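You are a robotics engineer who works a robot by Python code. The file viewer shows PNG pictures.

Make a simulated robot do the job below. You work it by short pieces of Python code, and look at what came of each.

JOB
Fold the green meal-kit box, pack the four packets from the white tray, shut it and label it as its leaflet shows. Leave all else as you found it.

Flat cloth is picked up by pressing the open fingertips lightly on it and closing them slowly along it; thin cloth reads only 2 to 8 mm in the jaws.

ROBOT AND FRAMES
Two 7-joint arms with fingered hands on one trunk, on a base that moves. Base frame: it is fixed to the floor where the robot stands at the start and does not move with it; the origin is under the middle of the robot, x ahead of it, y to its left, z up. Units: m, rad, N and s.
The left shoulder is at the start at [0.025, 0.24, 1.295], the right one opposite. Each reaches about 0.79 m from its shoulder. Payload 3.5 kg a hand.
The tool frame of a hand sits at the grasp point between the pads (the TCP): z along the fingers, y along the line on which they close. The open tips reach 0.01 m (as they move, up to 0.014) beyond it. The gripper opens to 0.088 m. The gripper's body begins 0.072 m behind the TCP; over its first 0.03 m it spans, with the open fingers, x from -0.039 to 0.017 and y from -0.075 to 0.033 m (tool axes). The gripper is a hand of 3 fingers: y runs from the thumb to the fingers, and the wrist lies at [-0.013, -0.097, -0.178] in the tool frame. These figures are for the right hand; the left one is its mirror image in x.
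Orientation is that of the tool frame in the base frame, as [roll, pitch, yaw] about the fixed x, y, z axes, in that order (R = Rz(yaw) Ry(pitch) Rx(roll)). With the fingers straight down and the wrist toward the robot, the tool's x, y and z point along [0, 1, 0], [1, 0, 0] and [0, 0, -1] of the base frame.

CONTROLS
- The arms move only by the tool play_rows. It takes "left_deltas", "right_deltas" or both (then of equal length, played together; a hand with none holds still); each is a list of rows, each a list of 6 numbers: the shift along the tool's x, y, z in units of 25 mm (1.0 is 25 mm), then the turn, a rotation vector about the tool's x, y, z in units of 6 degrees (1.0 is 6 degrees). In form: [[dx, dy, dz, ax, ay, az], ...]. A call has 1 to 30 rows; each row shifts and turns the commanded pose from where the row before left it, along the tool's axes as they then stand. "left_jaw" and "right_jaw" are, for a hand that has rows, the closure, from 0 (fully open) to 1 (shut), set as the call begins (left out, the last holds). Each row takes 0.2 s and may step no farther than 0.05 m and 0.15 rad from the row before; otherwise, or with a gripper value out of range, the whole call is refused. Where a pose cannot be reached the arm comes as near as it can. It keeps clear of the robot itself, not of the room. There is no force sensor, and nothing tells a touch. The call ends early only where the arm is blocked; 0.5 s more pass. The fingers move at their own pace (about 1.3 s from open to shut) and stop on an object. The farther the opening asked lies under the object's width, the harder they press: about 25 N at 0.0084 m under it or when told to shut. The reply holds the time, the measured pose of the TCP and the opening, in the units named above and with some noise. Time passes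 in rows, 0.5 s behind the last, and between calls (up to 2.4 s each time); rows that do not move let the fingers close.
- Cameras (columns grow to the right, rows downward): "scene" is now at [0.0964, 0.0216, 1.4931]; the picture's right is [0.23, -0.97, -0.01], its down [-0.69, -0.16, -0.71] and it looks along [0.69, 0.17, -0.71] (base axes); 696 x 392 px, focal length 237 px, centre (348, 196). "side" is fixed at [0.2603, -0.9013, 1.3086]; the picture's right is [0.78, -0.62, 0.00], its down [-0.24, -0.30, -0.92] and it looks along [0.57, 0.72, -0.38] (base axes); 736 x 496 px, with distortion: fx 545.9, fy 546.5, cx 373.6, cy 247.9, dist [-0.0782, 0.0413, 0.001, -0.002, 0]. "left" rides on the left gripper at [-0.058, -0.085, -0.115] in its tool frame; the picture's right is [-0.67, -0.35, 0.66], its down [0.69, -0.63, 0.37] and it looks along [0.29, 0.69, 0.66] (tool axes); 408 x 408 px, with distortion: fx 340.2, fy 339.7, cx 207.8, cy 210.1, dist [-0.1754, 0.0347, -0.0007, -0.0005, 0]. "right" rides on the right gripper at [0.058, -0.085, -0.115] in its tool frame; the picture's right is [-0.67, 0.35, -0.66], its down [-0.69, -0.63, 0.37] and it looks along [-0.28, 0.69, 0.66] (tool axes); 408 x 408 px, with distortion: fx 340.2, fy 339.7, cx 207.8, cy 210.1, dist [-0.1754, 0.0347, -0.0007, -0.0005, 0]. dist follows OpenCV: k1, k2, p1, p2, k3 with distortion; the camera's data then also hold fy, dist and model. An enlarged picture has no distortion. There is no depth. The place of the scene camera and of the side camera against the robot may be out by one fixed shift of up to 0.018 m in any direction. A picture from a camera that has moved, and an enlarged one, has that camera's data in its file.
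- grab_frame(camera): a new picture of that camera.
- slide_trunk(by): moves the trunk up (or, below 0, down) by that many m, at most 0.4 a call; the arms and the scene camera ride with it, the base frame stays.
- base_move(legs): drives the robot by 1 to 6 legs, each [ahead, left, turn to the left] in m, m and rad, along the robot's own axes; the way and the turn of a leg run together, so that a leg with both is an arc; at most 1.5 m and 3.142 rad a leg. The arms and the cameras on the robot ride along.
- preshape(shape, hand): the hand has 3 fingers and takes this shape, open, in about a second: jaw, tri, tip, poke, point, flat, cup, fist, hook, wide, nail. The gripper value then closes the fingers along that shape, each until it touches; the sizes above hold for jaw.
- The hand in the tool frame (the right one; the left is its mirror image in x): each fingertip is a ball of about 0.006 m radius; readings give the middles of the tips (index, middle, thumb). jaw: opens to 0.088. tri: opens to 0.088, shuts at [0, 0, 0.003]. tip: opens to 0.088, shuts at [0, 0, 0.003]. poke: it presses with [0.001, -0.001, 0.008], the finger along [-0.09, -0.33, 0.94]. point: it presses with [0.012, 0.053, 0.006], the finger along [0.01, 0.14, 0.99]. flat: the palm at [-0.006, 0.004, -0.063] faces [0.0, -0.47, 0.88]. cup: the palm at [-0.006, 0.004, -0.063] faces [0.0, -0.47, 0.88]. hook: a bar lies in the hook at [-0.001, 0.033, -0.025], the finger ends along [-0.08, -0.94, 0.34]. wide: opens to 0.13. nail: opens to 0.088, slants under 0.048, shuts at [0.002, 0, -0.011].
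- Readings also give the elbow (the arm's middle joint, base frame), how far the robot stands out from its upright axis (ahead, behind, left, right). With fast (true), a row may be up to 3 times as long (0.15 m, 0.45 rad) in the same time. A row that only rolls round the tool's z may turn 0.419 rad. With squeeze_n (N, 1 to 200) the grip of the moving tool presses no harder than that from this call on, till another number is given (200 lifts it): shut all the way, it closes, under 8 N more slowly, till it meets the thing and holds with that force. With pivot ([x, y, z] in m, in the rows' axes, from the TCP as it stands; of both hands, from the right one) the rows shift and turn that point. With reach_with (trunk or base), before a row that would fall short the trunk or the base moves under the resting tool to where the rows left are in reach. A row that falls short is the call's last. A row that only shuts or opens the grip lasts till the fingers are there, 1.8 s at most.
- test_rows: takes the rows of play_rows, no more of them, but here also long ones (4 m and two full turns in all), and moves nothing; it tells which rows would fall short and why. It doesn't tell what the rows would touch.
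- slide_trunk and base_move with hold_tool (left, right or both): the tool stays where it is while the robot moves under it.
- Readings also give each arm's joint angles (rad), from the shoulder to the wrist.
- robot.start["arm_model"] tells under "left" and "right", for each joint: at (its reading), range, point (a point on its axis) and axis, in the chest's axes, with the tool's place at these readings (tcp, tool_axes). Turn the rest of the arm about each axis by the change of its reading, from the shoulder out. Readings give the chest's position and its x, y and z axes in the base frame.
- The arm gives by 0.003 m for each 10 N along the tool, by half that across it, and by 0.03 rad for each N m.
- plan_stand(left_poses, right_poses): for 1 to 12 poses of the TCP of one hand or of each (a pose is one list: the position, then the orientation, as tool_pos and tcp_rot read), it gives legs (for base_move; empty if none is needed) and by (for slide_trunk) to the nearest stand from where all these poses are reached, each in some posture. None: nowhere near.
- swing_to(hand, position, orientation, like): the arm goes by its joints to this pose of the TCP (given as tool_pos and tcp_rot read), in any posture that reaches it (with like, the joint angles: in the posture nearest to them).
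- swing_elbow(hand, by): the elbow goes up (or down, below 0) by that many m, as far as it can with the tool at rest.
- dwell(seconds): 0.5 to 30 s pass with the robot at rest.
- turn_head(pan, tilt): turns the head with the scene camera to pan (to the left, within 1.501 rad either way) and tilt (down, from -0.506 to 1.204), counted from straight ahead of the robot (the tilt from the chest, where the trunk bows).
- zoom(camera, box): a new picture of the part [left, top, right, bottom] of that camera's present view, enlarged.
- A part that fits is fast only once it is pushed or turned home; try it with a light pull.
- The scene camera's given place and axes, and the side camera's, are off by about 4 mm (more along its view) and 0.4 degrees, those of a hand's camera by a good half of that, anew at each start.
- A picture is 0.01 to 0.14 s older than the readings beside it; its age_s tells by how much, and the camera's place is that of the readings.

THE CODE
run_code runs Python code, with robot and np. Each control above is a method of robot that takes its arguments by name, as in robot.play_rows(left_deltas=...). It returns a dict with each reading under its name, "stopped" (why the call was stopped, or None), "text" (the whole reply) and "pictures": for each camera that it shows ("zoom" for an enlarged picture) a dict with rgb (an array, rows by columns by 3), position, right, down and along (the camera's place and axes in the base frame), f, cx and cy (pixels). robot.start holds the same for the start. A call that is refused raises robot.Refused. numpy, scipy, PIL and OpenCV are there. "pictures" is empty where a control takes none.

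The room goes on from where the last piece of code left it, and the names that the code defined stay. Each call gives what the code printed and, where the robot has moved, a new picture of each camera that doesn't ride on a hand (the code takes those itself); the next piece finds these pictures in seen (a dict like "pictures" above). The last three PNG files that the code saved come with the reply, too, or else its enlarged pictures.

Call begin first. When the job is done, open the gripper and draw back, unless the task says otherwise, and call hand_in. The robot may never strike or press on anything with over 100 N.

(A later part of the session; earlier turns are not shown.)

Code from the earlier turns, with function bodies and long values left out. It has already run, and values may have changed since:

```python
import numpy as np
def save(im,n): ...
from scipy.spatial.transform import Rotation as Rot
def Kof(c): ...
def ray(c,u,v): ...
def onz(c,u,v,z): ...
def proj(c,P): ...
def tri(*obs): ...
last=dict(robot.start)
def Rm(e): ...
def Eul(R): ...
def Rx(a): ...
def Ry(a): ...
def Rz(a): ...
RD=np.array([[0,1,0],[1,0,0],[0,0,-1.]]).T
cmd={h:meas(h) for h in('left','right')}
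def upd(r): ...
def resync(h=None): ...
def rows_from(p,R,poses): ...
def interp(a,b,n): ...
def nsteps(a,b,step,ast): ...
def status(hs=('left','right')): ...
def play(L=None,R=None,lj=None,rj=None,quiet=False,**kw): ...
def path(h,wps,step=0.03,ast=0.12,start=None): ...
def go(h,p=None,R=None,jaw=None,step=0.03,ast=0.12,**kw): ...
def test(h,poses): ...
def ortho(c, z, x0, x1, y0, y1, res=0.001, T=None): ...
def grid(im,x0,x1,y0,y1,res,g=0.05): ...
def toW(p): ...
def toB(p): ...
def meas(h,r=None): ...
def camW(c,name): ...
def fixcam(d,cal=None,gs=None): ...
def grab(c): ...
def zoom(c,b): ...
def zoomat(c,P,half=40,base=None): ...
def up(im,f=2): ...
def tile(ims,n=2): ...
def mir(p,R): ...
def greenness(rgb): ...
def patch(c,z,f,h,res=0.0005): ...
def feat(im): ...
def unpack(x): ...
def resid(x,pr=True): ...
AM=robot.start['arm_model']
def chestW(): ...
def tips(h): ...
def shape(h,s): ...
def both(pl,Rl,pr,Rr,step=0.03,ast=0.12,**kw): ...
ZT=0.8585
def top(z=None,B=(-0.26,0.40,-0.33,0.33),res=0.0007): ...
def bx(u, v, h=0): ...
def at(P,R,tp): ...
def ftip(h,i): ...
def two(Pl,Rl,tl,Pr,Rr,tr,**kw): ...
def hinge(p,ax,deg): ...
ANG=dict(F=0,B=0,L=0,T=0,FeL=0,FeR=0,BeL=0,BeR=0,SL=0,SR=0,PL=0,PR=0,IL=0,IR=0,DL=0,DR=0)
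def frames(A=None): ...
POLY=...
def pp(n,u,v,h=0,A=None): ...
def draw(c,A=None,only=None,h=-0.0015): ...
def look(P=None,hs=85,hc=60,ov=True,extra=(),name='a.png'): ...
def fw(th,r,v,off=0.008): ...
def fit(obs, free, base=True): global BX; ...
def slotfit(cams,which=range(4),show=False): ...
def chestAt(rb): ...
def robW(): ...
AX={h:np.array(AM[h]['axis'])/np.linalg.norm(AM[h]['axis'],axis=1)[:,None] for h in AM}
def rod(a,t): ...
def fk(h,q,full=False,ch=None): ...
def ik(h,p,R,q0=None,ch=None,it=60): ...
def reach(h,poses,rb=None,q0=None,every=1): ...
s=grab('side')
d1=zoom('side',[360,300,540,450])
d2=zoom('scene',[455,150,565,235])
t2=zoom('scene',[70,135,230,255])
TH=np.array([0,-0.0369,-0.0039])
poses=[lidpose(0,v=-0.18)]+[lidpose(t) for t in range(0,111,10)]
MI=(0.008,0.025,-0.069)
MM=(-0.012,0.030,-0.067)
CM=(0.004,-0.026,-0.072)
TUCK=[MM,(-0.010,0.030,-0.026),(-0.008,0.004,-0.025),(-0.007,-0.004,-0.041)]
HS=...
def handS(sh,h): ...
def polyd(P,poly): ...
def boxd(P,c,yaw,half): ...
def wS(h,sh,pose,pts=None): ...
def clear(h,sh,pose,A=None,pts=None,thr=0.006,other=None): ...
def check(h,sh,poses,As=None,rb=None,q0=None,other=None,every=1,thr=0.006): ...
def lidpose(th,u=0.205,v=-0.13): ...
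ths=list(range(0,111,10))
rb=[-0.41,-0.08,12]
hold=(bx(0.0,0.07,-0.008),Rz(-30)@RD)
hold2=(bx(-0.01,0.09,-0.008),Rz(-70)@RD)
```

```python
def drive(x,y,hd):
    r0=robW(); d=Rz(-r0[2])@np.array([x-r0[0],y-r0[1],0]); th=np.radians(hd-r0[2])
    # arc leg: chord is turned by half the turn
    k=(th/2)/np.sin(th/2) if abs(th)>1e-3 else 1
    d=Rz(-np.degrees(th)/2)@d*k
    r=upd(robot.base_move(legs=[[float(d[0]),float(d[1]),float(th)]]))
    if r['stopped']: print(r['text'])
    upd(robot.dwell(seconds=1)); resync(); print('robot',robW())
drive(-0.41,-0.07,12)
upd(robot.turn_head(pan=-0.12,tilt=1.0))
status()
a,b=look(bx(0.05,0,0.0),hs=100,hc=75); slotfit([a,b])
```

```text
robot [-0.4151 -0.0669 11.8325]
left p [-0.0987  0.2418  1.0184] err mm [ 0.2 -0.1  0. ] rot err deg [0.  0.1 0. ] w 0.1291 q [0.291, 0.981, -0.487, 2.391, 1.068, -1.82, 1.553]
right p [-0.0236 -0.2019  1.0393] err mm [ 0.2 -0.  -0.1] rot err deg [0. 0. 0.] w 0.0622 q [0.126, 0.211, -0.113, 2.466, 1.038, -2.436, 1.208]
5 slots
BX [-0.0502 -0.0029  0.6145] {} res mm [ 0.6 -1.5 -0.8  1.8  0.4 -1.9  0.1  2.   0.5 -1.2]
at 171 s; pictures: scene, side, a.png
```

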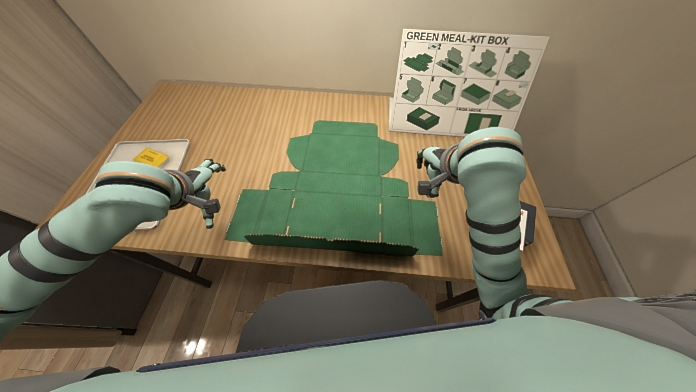

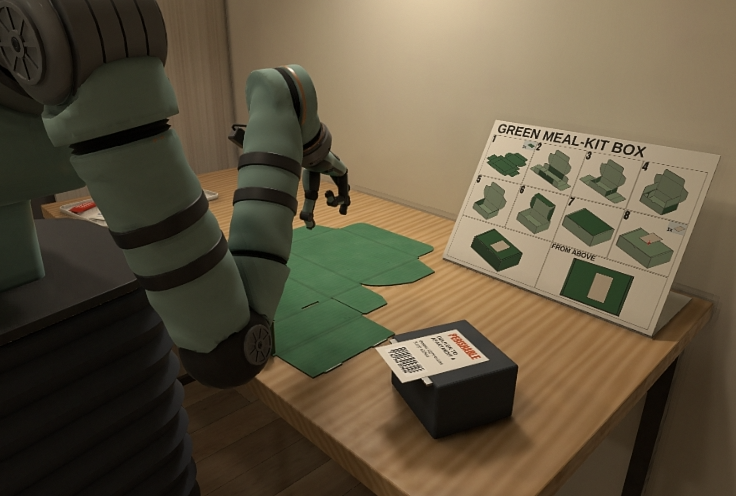

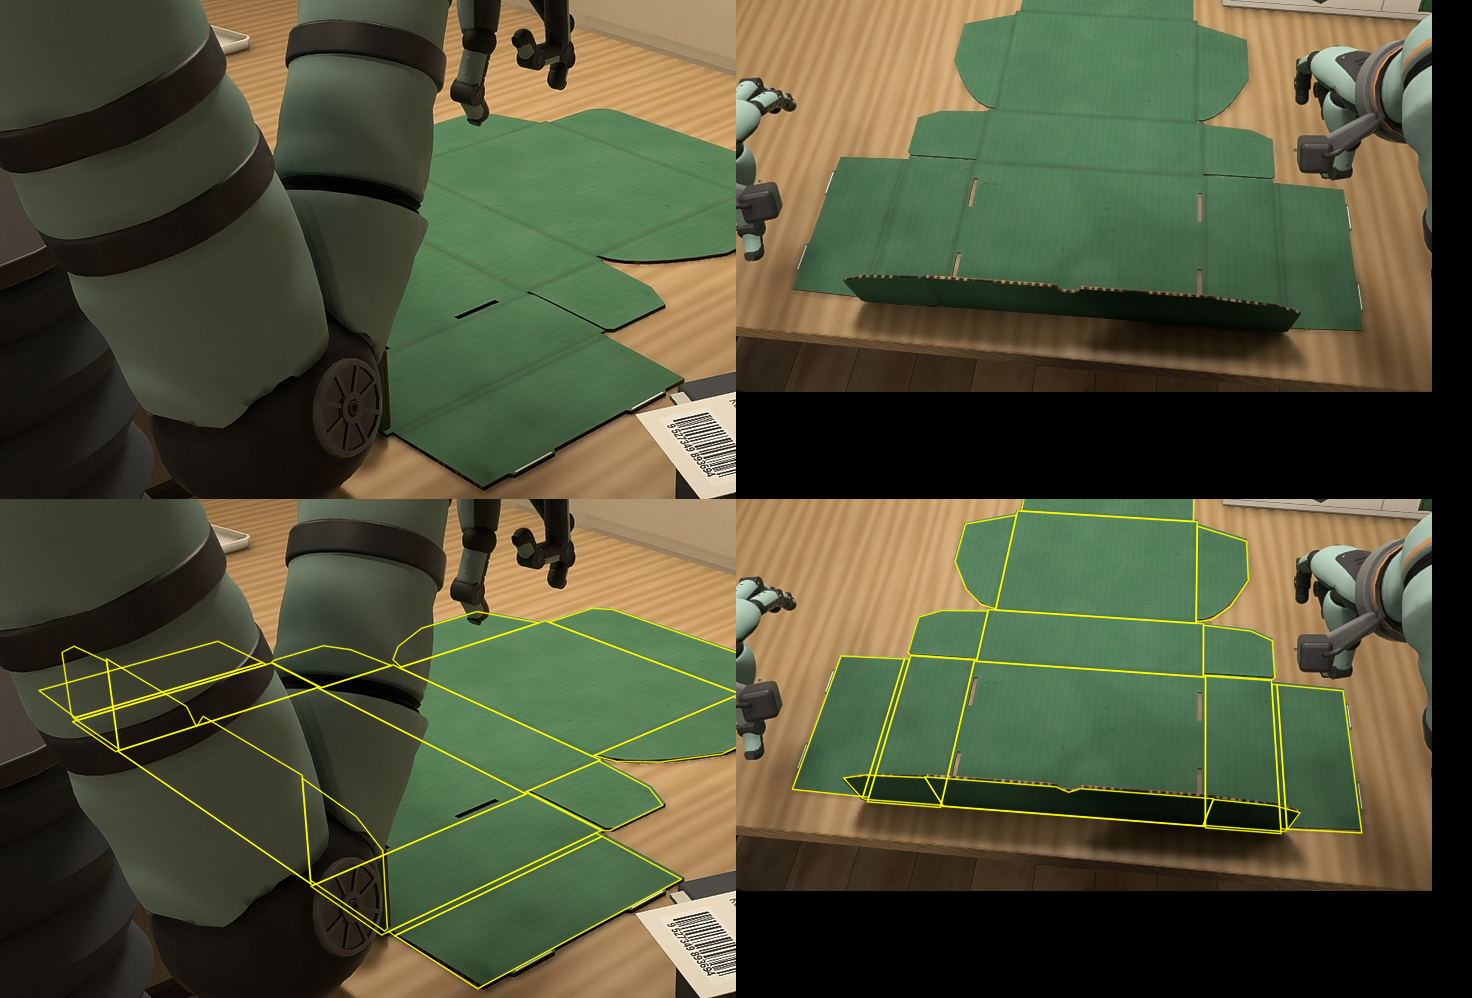

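```python
BX=np.array([-0.0522,-0.0026,0.54])
for s,n in((1,'L'),(-1,'R')): POLY['D'+n]=[(u,s*v) for u,v in[(.163,.1212),(.172,.143),(.2025,.169),(.235,.186),(.299,.186),(.321,.1212)]]
r=upd(robot.swing_elbow(hand='right',by=0.06)); print(toW(last['right_elbow'])); status()
Rs=Rz(66)@Ry(-34)@RD
hold2=(bx(0.0,0.05,-0.011),Rz(-55)@RD)
print(clear('left','wide',hold2,{'B':105}))
S0=bx(0.204,-0.190,0.02)
P=path('right',[at(S0+[0,0,0.06],Rs,TH),at(S0,Rs,TH)],0.02)
check('right','nail3',P,every=3,other=('left','wide',hold2),thr=0.02)
go('left',hold2[0]+[0,0,0.13],hold2[1]); go('left',hold2[0]+[0,0,0.012],step=0.02); go('left',hold2[0],step=0.004)
play(R=P); print(tips('right'),toW(last['right_elbow']))
```

```text
[-0.2278 -0.4447  1.0563]
left p [-0.0977  0.2411  1.0177] err mm [ 1.1 -0.8 -0.7] rot err deg [0.  0.1 0. ] w 0.1291 q [0.291, 0.981, -0.487, 2.391, 1.068, -1.82, 1.552]
right p [-0.0233 -0.2024  1.0391] err mm [ 0.4 -0.5 -0.3] rot err deg [0. 0. 0.] w 0.0622 q [0.213, 0.637, -0.312, 2.473, 1.162, -2.25, 1.538]
{'idxT-0': -5, 'midT-0': -6, 'thb2-0': 0, 'thbT-0': -5, 'idxT-table': -2, 'midT-table': -3, 'thb2-table': 3, 'thbT-table': -2}
0 [ 0.2  0.7 -0.3  2.4  1.  -2.   1.3]  {}
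3 [ 0.1  0.7 -0.2  2.2  1.  -1.4  0.7]  {}
6 [ 0.2  0.7 -0.3  1.9  1.2 -0.9  0.1]  {}
9 [ 0.4  0.7 -0.3  1.4  1.9 -0.8 -0.8]  {}
12 [ 0.5  0.6 -0.3  1.1  2.1 -1.  -1.2]  {}
left p [-0.0534  0.0476  0.982 ] err mm [-0.8  0.2  1.5] rot err deg [ 0.2 -0.2 -0.1] w 0.1291 q [0.668, 0.658, -0.857, 2.009, 1.323, -1.363, 0.391]
left p [-0.0539  0.0486  0.8631] err mm [-1.3  1.2  0.6] rot err deg [ 0.1 -0.  -0.1] w 0.1291 q [0.501, 0.55, -0.925, 1.738, 1.122, -1.089, 0.087]
left p [-0.052   0.0473  0.8551] err mm [ 0.7 -0.1  4.6] rot err deg [-0.3 -0.5 -0. ] w 0.1291 q [0.496, 0.536, -0.929, 1.702, 1.114, -1.051, 0.049]
right p [ 0.1673 -0.1607  0.8973] err mm [ 0.4  0.  -1.6] rot err deg [0.2 0.  0.2] w 0.0622 q [0.45, 0.483, -0.213, 1.026, 2.119, -1.038, -1.237]
[[ 0.1791 -0.1345  0.9196]
 [ 0.1636 -0.1857  0.9281]
 [ 0.1548 -0.1907  0.8787]] [-0.1694 -0.3848  1.0621]
at 180 s; pictures: scene, side
```

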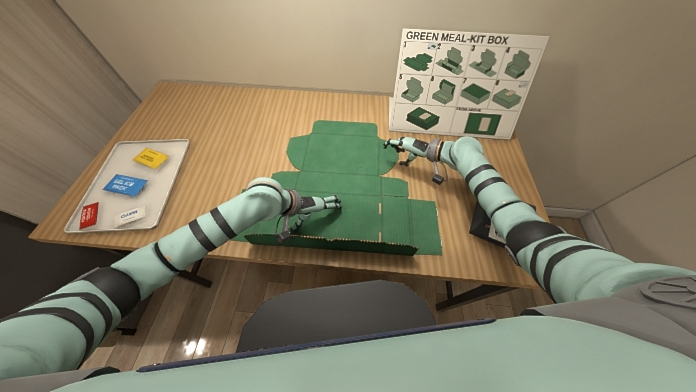

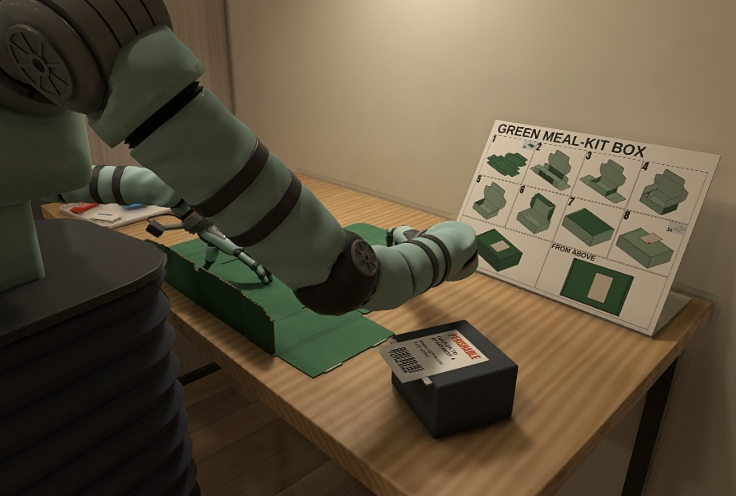

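```python
TH=ftip('right',2); print(TH)
sc=grab('scene')
def snap(h='right',i=2,hh=70,hc=16):
    P=tips(h)[i]; print(np.round(P,4),ftip(h,i))
    return [up(zoomat(h,P,hh)['rgb'],0.96),zoomat('scene',P,hc,sc)['rgb'][:,130:560]]
ims=[]
d=np.array([0.42,0.907])
E=np.array([0.211,-0.1735])
def sp(s,h): return at(bx(*(E+s*d),h),Rs,TH)
for s,h in[(-0.014,0.009),(-0.014,0.003),(-0.007,0.003),(-0.001,0.0035)]:
    go('right',*sp(s,h),step=0.003); ims+=snap()
save(tile(ims,4),'a.png')
```

```text
[-0.0008 -0.0373 -0.0029]
right p [ 0.1666 -0.1568  0.8883] err mm [-0.5 -0.  -0.7] rot err deg [0.2 0.  0.1] w 0.0622 q [0.461, 0.461, -0.206, 0.979, 2.124, -1.044, -1.276]
[ 0.1542 -0.1868  0.8697] [-0.0008 -0.0373 -0.0029]
right p [ 0.1659 -0.1589  0.8833] err mm [-1.2 -2.1  0.3] rot err deg [ 0.  -0.1  0.1] w 0.0618 q [0.463, 0.454, -0.202, 0.962, 2.124, -1.047, -1.292]
[ 0.1524 -0.1875  0.8669] [ 0.0008 -0.0354 -0.0041]
right p [ 0.1721 -0.152   0.8852] err mm [ 2.  -1.6  2.2] rot err deg [-0.3  0.2  0.2] w 0.0619 q [0.482, 0.447, -0.208, 0.944, 2.114, -1.04, -1.288]
[ 0.1592 -0.1818  0.8675] [-0.0003 -0.0368 -0.0033]
right p [ 0.173  -0.1479  0.8857] err mm [ 0.4 -3.   2.2] rot err deg [-0.3  0.2  0.2] w 0.062 q [0.494, 0.438, -0.211, 0.934, 2.105, -1.033, -1.288]
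[ 0.1594 -0.1784  0.8676] [ 0.0001 -0.0378 -0.0034]
at 184 s; pictures: scene, side, a.png
```

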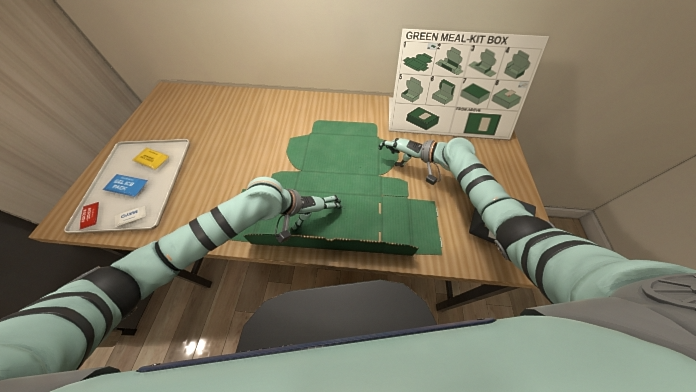

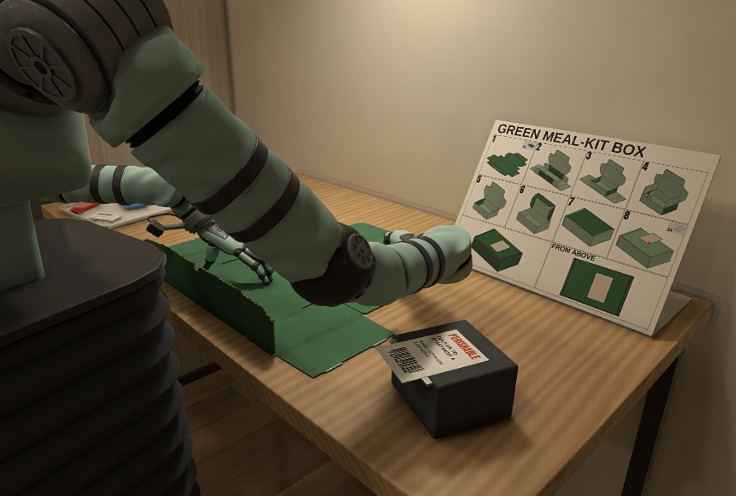

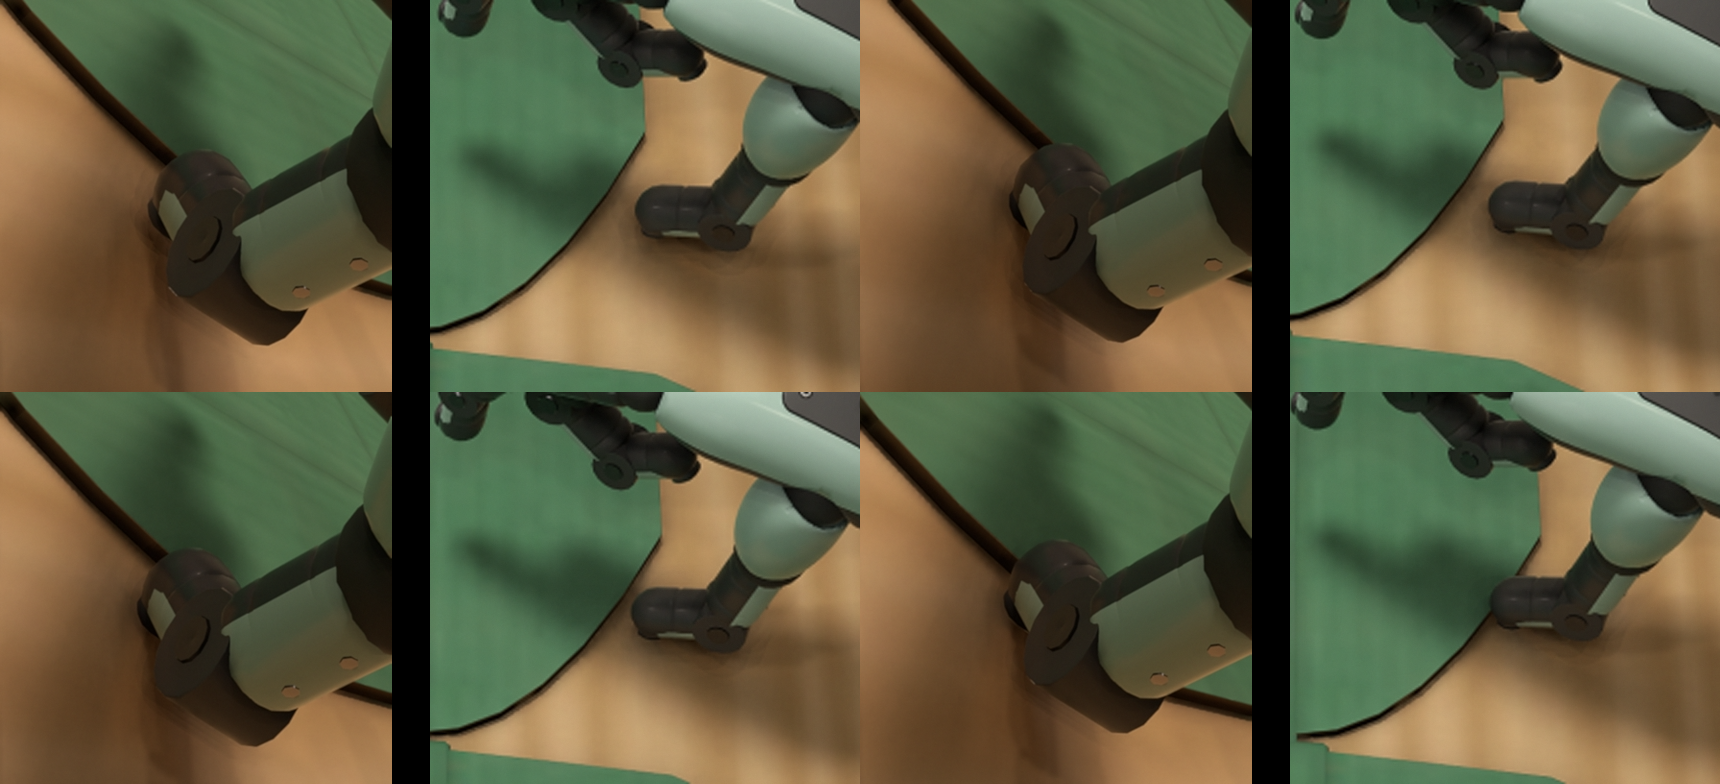

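```python
ims=[]
for s,h in[(0.003,0.0035),(0.006,0.005),(0.008,0.009),(0.010,0.014)]:
    go('right',*sp(s,h),step=0.002); ims+=snap()
save(tile(ims,4),'a.png')
```

```text
right p [ 0.1757 -0.1441  0.8862] err mm [ 1.5 -2.7  2.7] rot err deg [-0.3  0.1  0.1] w 0.0621 q [0.504, 0.433, -0.213, 0.922, 2.101, -1.03, -1.29]
[ 0.1619 -0.1762  0.8684] [-0.0004 -0.039  -0.0046]
right p [ 0.176  -0.1435  0.8861] err mm [ 0.6 -4.9  1.1] rot err deg [-0.3  0.1  0.1] w 0.0624 q [0.511, 0.428, -0.213, 0.913, 2.101, -1.03, -1.295]
[ 0.1628 -0.1736  0.8676] [-0.0001 -0.0376 -0.0028]
right p [ 0.1763 -0.1383  0.8881] err mm [ 0.1 -1.5 -0.9] rot err deg [0.  0.1 0. ] w 0.0623 q [0.508, 0.426, -0.216, 0.929, 2.094, -1.021, -1.285]
[ 0.1631 -0.1683  0.8694] [-0.0001 -0.0376 -0.0028]
right p [ 0.1781 -0.1356  0.8935] err mm [ 1.1 -0.6 -0.5] rot err deg [0.1 0.  0.1] w 0.0622 q [0.508, 0.429, -0.222, 0.949, 2.087, -1.014, -1.265]
[ 0.1657 -0.1663  0.8753] [-0.0011 -0.0376 -0.0035]
at 188 s; pictures: scene, side, a.png
```

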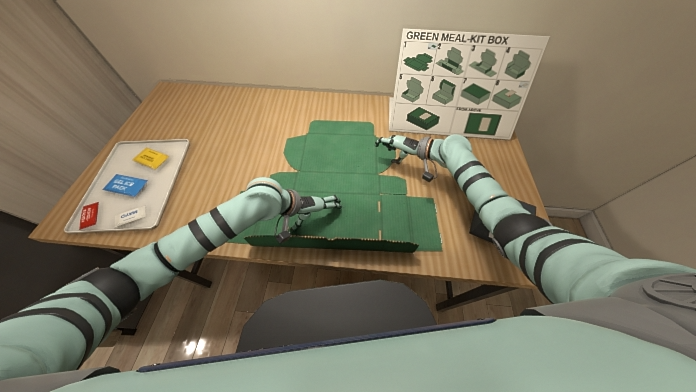

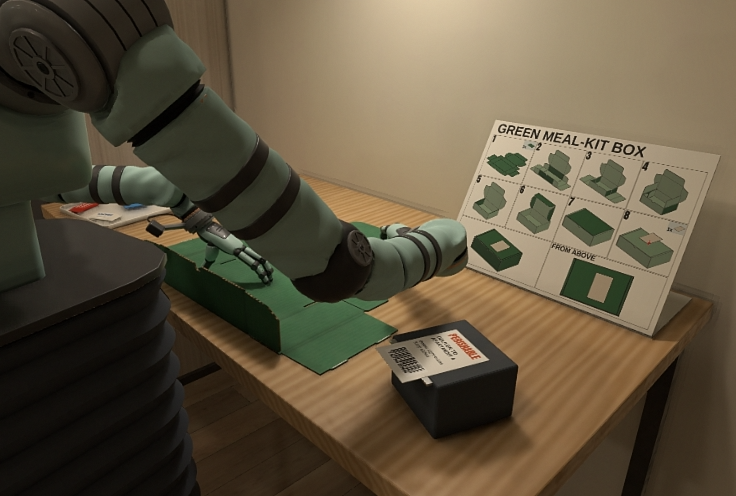

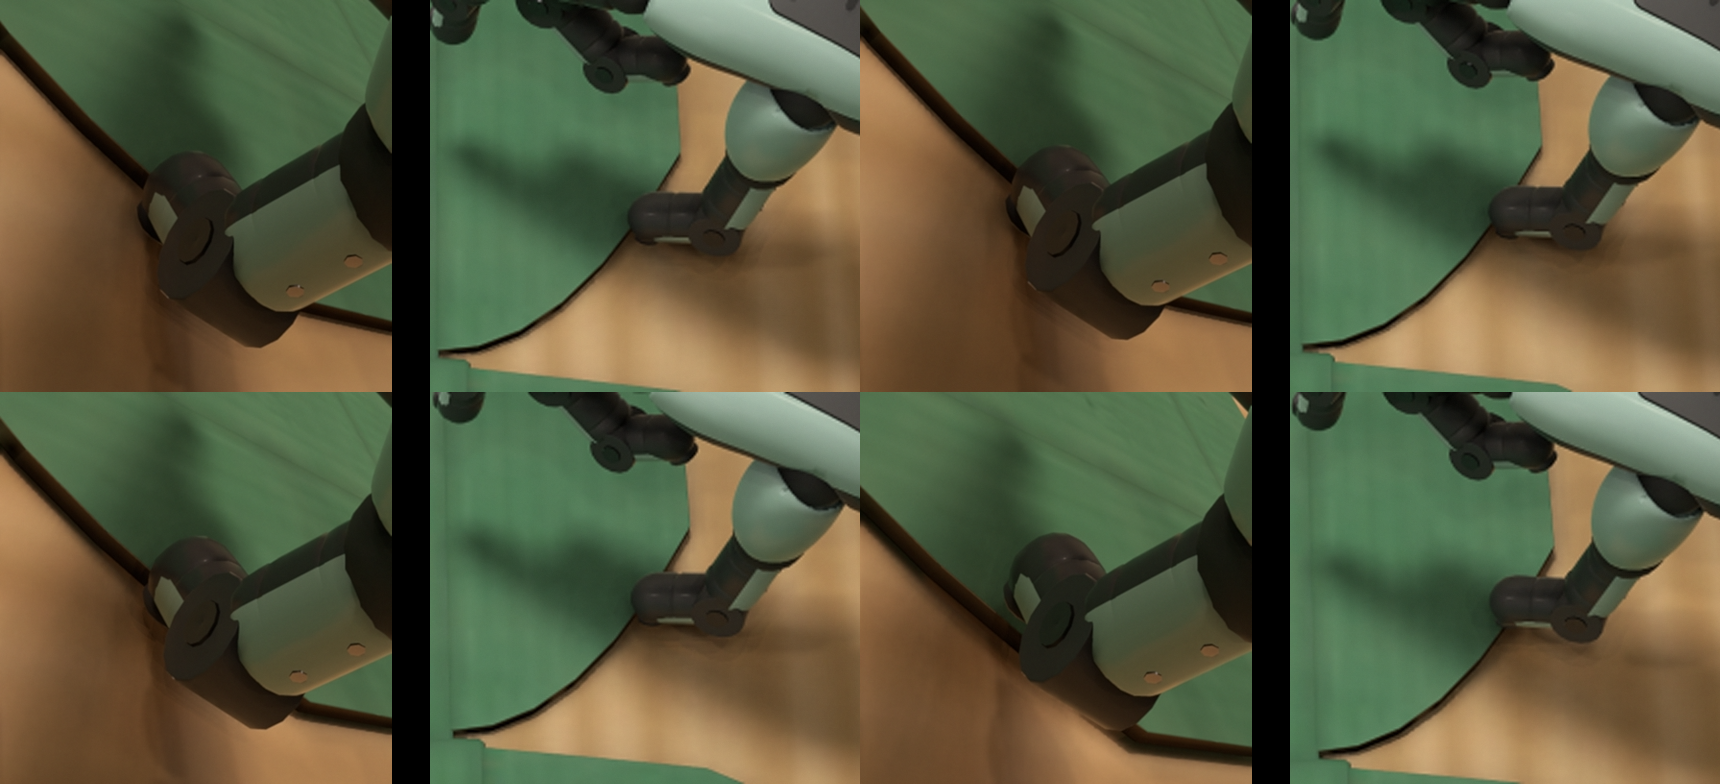

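```python
go('right',*sp(-0.02,0.02),step=0.008)
Rs=Rz(68)@Ry(-24)@RD
go('right',*sp(-0.02,0.012),step=0.008)
a=zoomat('scene',bx(0.1,0,0),75)
g=zoomat('right',bx(0.21,-0.16,0),110)
save(tile([a['rgb'],draw(a),up(g['rgb'],1.5),up(draw(g),1.5)]),'a.png'); save(top(),'b.png')
```

```text
right p [ 0.1667 -0.1649  0.8989] err mm [ 2.  -2.6 -1.1] rot err deg [0.1 0.  0.1] w 0.0619 q [0.44, 0.487, -0.201, 1.042, 2.108, -1.045, -1.225]
right p [ 0.1668 -0.1621  0.8843] err mm [ 2.2 -2.7 -1.7] rot err deg [ 0.1  0.2 -0.2] w 0.0619 q [0.506, 0.532, -0.328, 1.038, 1.963, -1.021, -1.059]
at 190 s; pictures: scene, side, a.png, b.png
```

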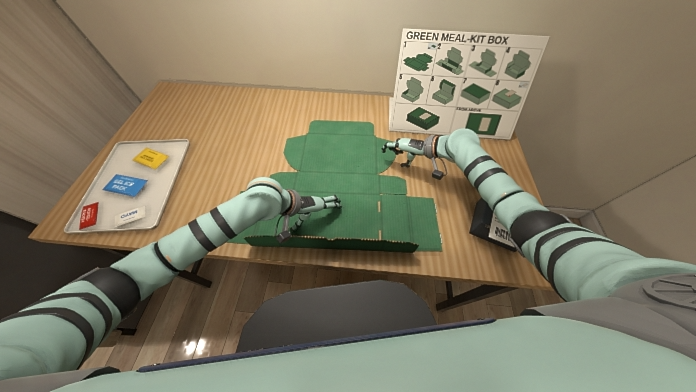

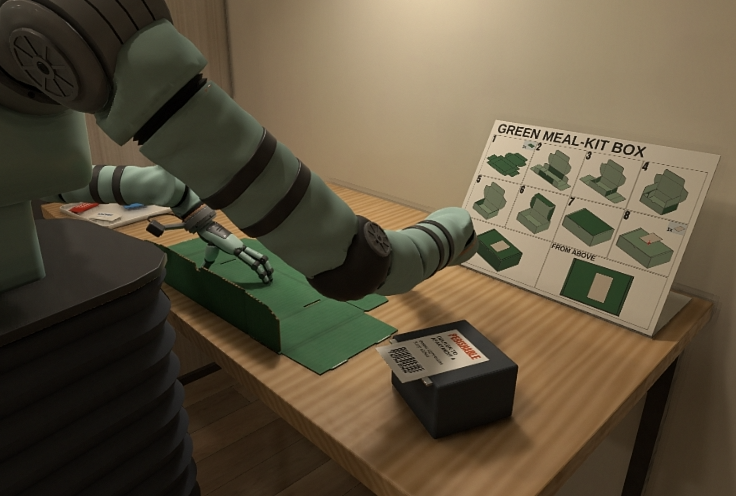

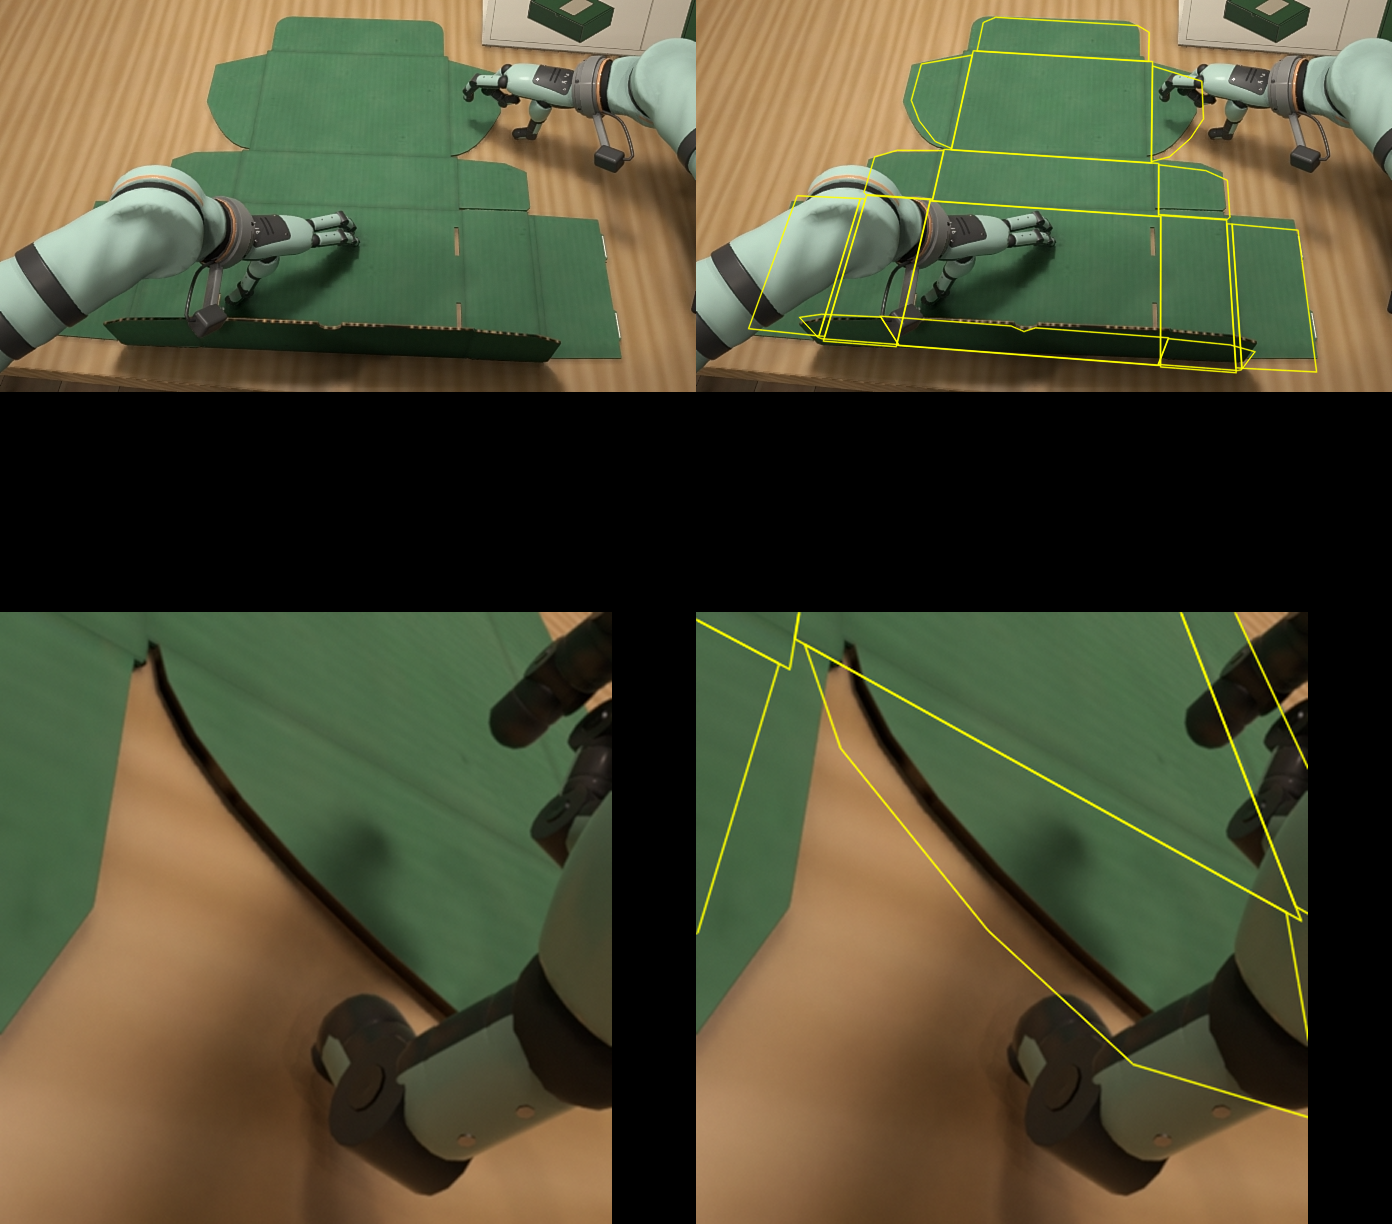

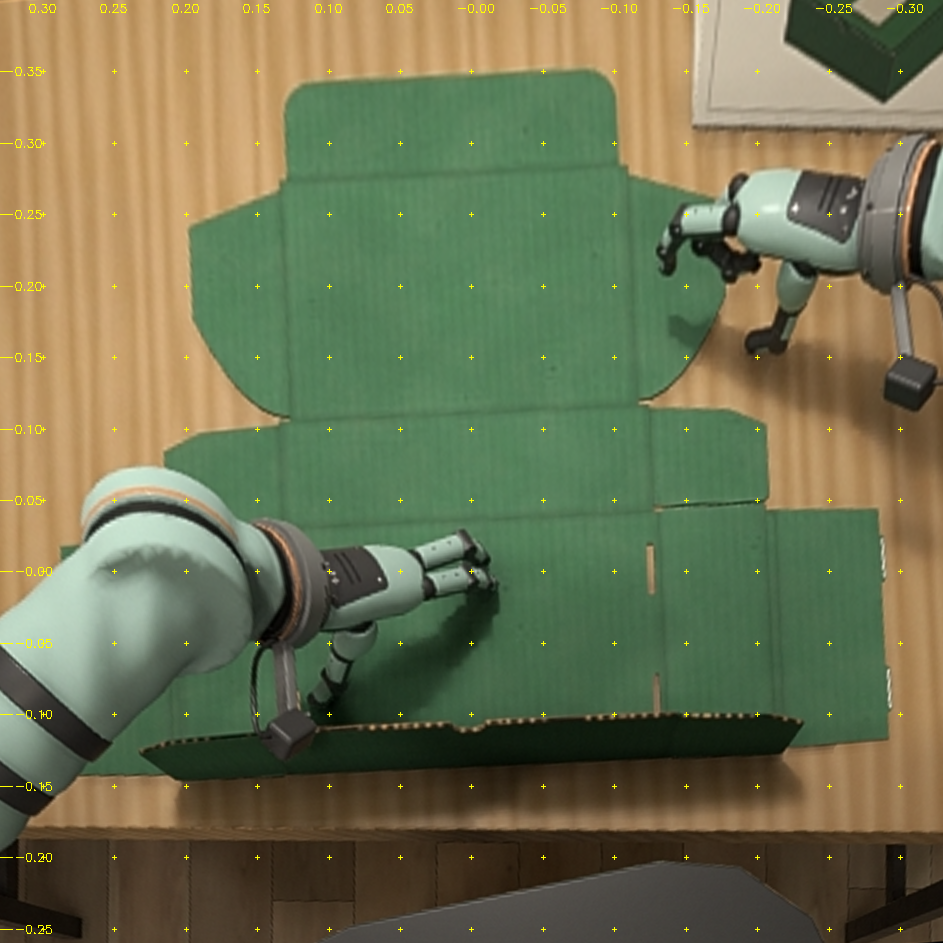

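```python
BX=np.array([-0.049,-0.0013,2.45])
go('right',*at(bx(0.19,-0.225,0.02),Rz(80)@Ry(-30)@RD,TH),step=0.015)
go('left',cmd['left'][0]+[0,0,0.13]); shape('left','jaw')
Rg=Rz(BX[2])@RD
G=bx(-0.088,-0.095,0.057)
P=path('left',[(G+[0,0,0.06],Rg)])
check('left',0.4,P+[(G,Rg)],every=2,other=('right','nail3',cmd['right']),thr=0.015)
print(test('left',P+[(G,Rg)]))
play(L=P,lj=0.45); go('left',G,step=0.015)
print(tips('left'))
a,b=look(bx(-0.05,-0.08,0.03),hs=70,hc=50,extra=('left',))
```

```text
right p [ 0.1571 -0.1873  0.8956] err mm [ 1.6 -2.7 -2. ] rot err deg [0.  0.1 0.2] w 0.0619 q [0.583, 0.531, -0.236, 0.798, 2.265, -1.412, -1.267]
left p [-0.0516  0.0466  0.9807] err mm [ 1.  -0.8  0.2] rot err deg [ 0.2 -0.1  0. ] w 0.1292 q [0.667, 0.651, -0.859, 2.005, 1.316, -1.365, 0.394]
0 [ 0.6  0.6 -0.9  2.1  1.2 -1.4  0.6]  {}
2 [ 0.6  0.5 -1.   2.1  1.  -1.6  1. ]  {}
4 [ 0.6  0.3 -1.   2.2  0.9 -1.9  1.4]  {}
6 [ 0.5  0.2 -1.1  2.1  0.8 -2.2  1.7]  {}
8 [ 0.4 -0.  -1.2  2.   0.7 -2.4  2. ]  {}
every row is in reach
left fingertips at the last pose, as now bent (base frame): [[0.605, -0.183, 0.916], [0.606, -0.169, 0.916], [0.505, -0.195, 0.918]]
left p [-0.1322 -0.1016  0.9799] err mm [ 0.6 -1.6  1.4] rot err deg [ 0.1 -0.1  0.1] w 0.0478 q [0.37, -0.08, -1.129, 2.011, 0.6, -2.407, 1.869]
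left p [-0.1324 -0.0998  0.9192] err mm [0.5 0.1 0.7] rot err deg [ 0.2 -0.1 -0.1] w 0.0478 q [0.469, 0.047, -1.274, 1.897, 0.565, -2.168, 1.972]
[[-0.102  -0.1044  0.916 ]
 [-0.1029 -0.0904  0.9151]
 [-0.1636 -0.1011  0.9162]]
at 197 s; pictures: scene, side, a.png
```

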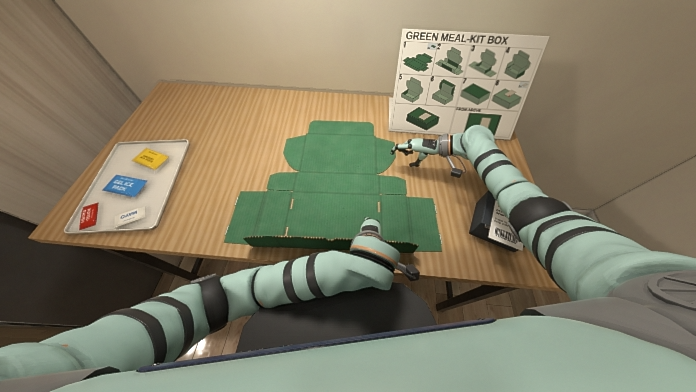

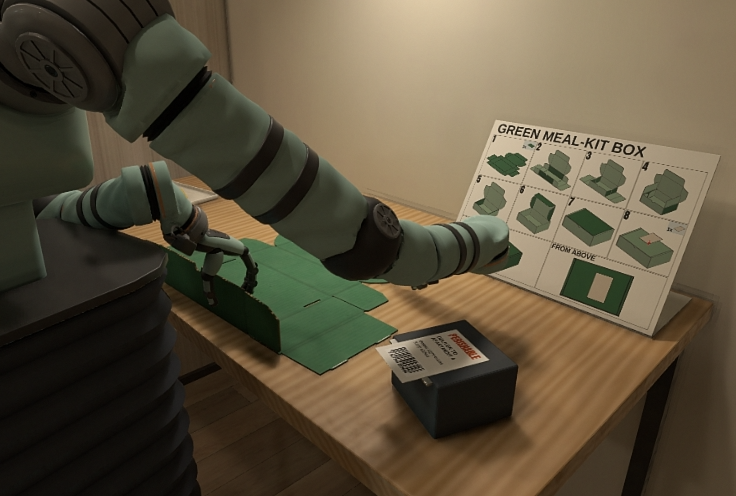

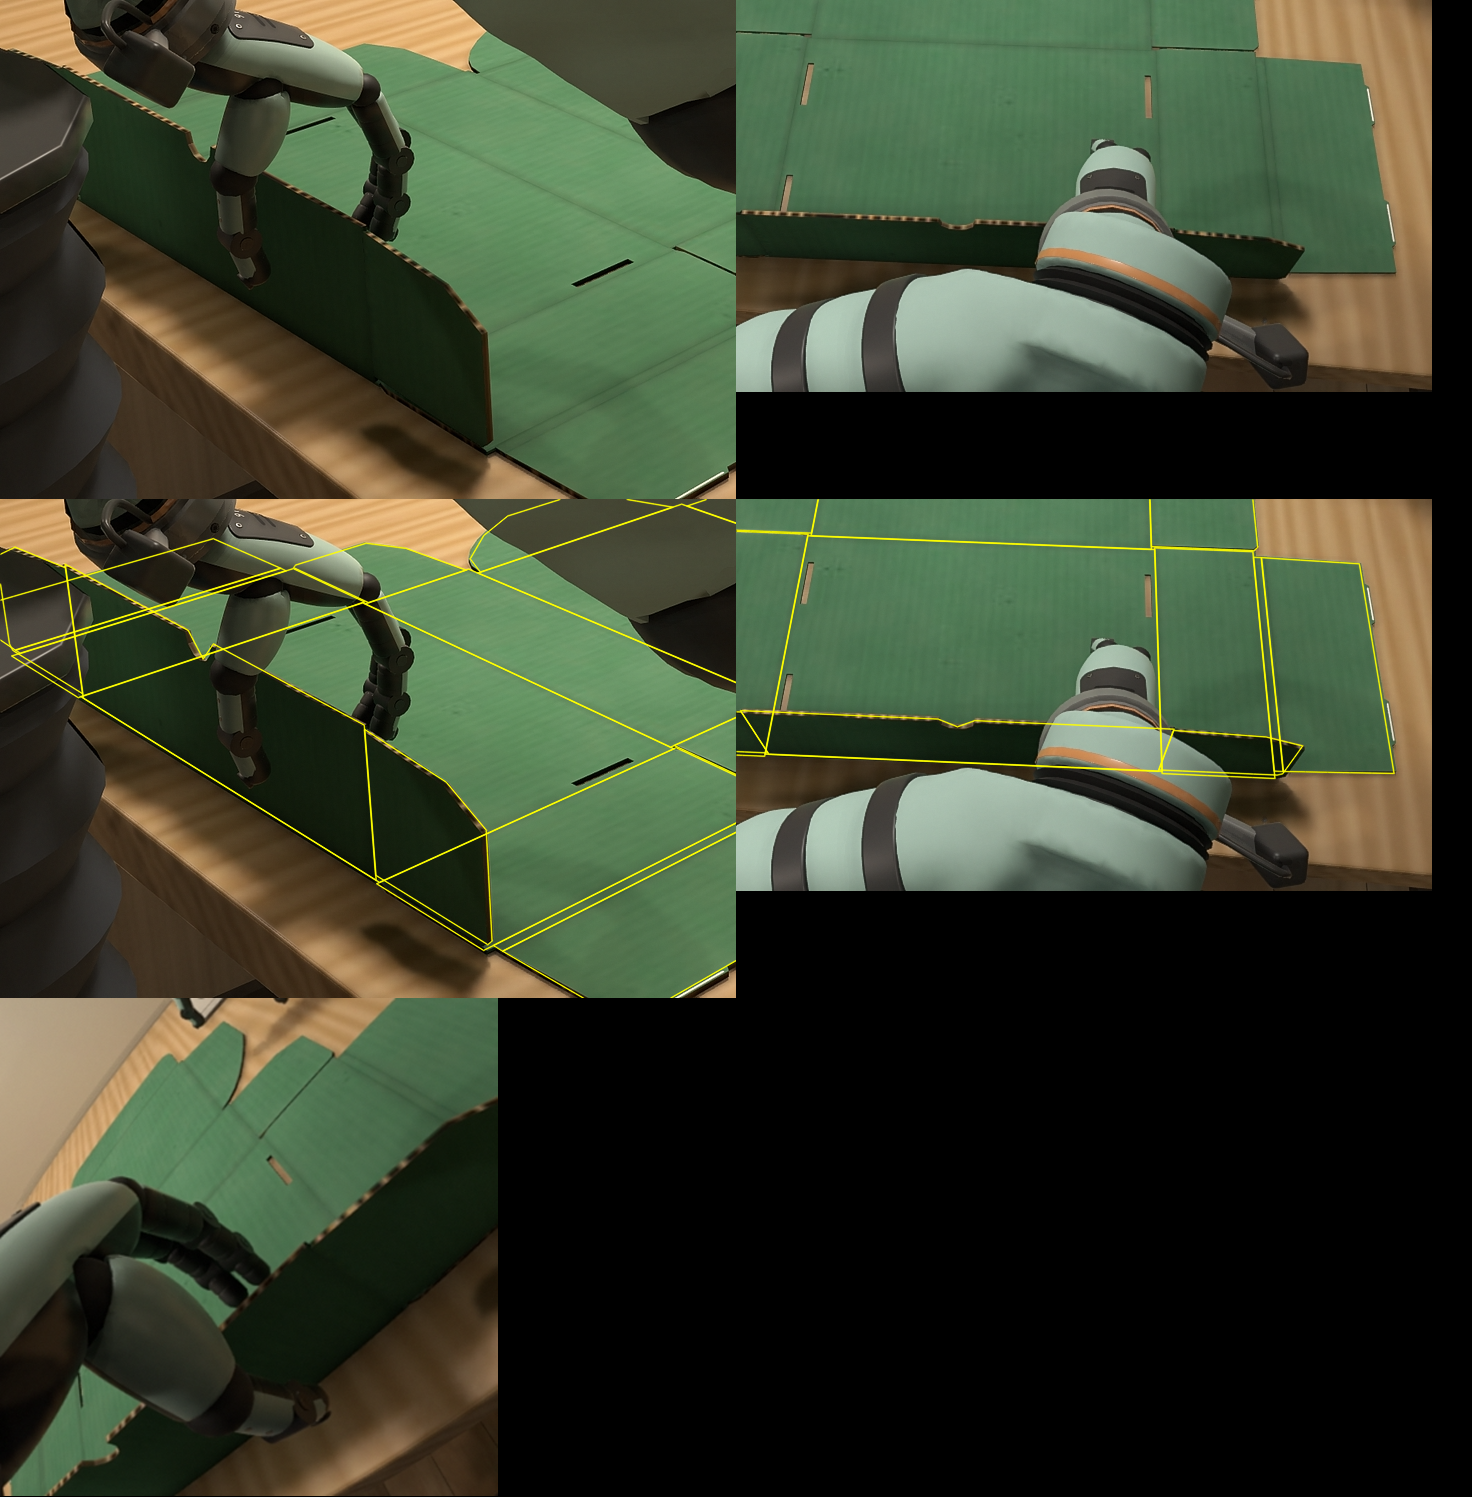

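```python
go('left',jaw=0.8,squeeze_n=12); go('left',jaw=1.0,squeeze_n=12); print(tips('left'))
Gp=cmd['left']
go('left',G+[0,0.010,0.035],Rx(-9)@Rg,step=0.005)
print(tips('left'))
a,b=look(bx(0.05,-0.08,0.03),hs=90,hc=70,extra=('left','right'),ov=False)
```

```text
left p [-0.1324 -0.0998  0.9194] err mm [0.5 0.1 0.9] rot err deg [ 0.2 -0.  -0.1] w 0.0172 q [0.469, 0.047, -1.274, 1.897, 0.567, -2.168, 1.972]
left p [-0.1325 -0.0999  0.9193] err mm [0.4 0.  0.8] rot err deg [ 0.2 -0.  -0.1] w 0.0 q [0.469, 0.047, -1.274, 1.897, 0.565, -2.168, 1.972]
[[-0.129  -0.1056  0.9149]
 [-0.1294 -0.0915  0.9153]
 [-0.1383 -0.1005  0.916 ]]
left p [-0.1337 -0.0897  0.9537] err mm [-0.8  0.3  0.2] rot err deg [ 0.2 -0.2  0.1] w 0.0 q [0.456, 0.126, -1.196, 2.073, 0.62, -2.122, 1.965]
[[-0.1302 -0.0959  0.9502]
 [-0.13   -0.0803  0.9483]
 [-0.1408 -0.0903  0.9506]]
at 202 s; pictures: scene, side, a.png
```

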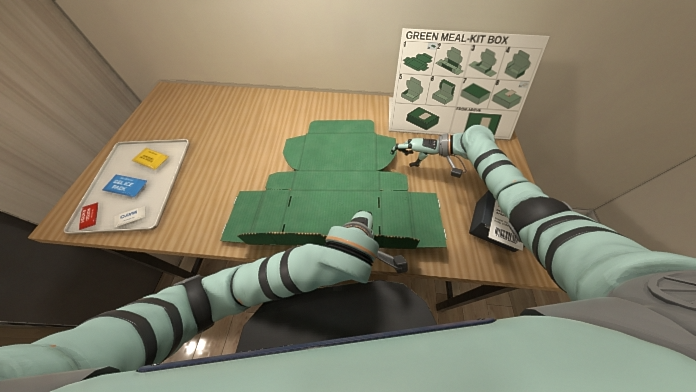

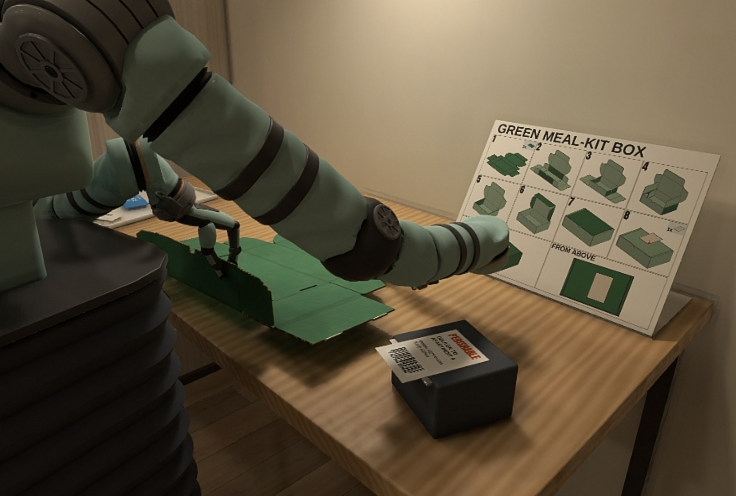

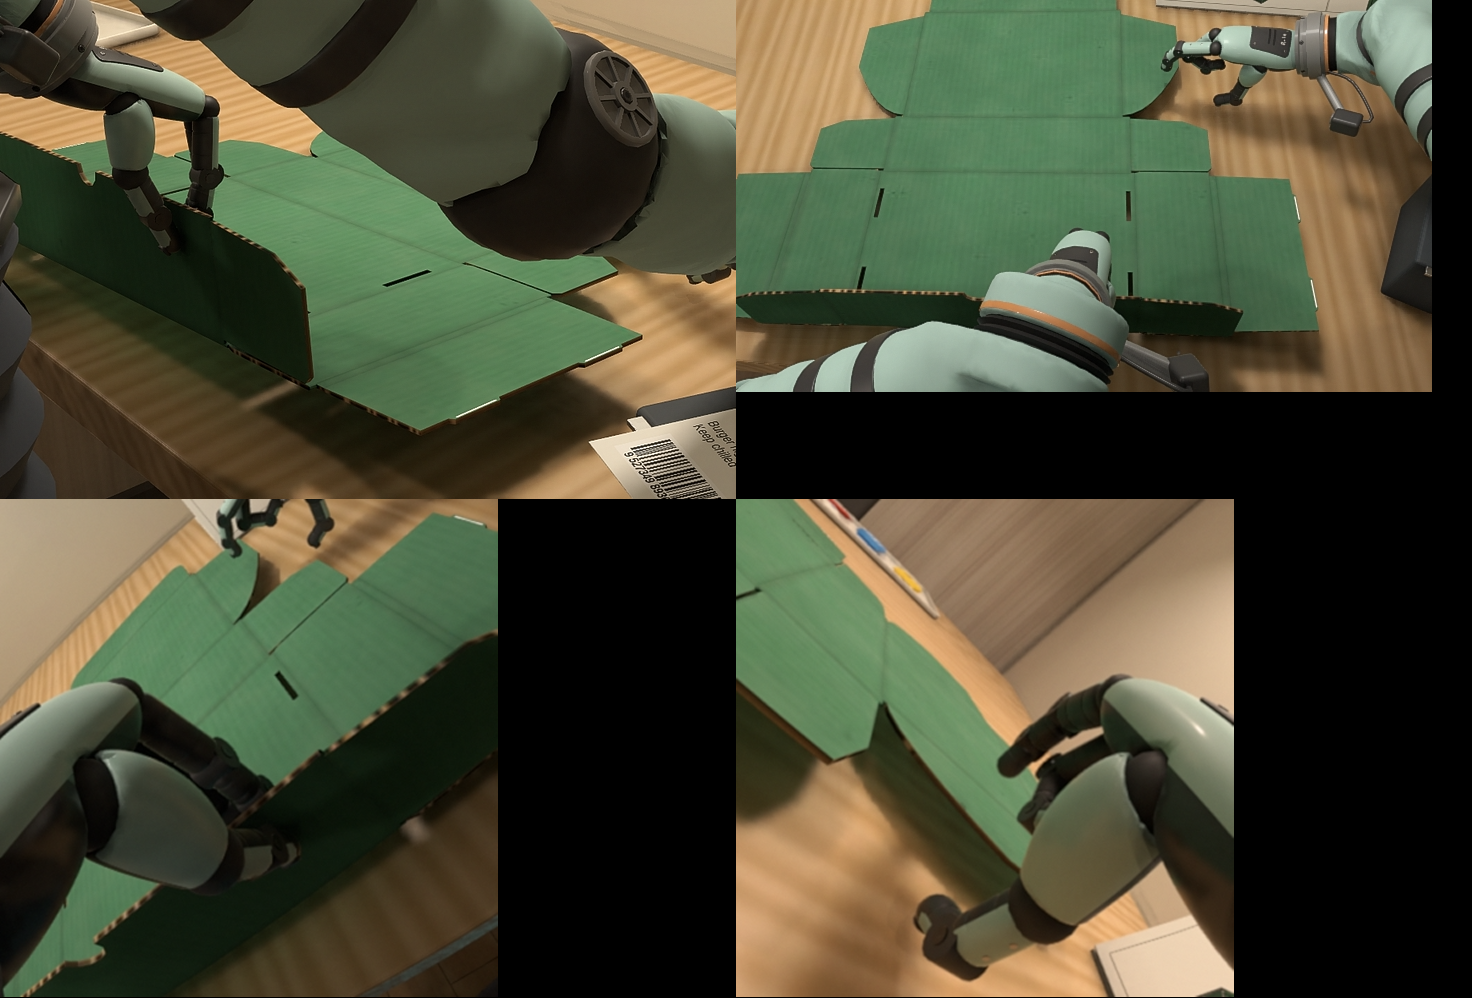

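```python
gr=grab('right'); gl=grab('left')
N,e=tri((b,1127-736,116),(gr,(884-736)/1.22,(704-499)/1.22),(gl,237/1.22,(622-499)/1.22)); print(N,e)
print('nominal flat',bx(0.162,-0.123))
Rs=Rz(78)@Ry(-32)@RD
tgt=N+Rz(2.4)@np.array([0.028,-0.013,0]); tgt[2]=0.8705
go('right',*at(tgt+[-0.005,-0.06,0],Rs,TH),step=0.01)
go('right',*at(tgt,Rs,TH),step=0.008)
save(tile(snap(hh=150,hc=25)),'a.png')
```

```text
[ 0.1143 -0.1191  0.8837] 0.0015232065636251963
nominal flat [ 0.1181 -0.1173  0.8615]
right p [ 0.1447 -0.1606  0.8889] err mm [ 0.7 -2.2  1.1] rot err deg [0.1 0.  0.2] w 0.0619 q [0.513, 0.487, -0.232, 0.911, 2.211, -1.299, -1.267]
right p [ 0.1496 -0.1017  0.8878] err mm [ 0.7 -3.3 -0. ] rot err deg [0.1 0.1 0.3] w 0.0619 q [0.574, 0.41, -0.311, 0.888, 2.15, -1.175, -1.272]
[ 0.1432 -0.1354  0.8717] [-0.0006 -0.0376 -0.0046]
at 206 s; pictures: scene, side, a.png
```

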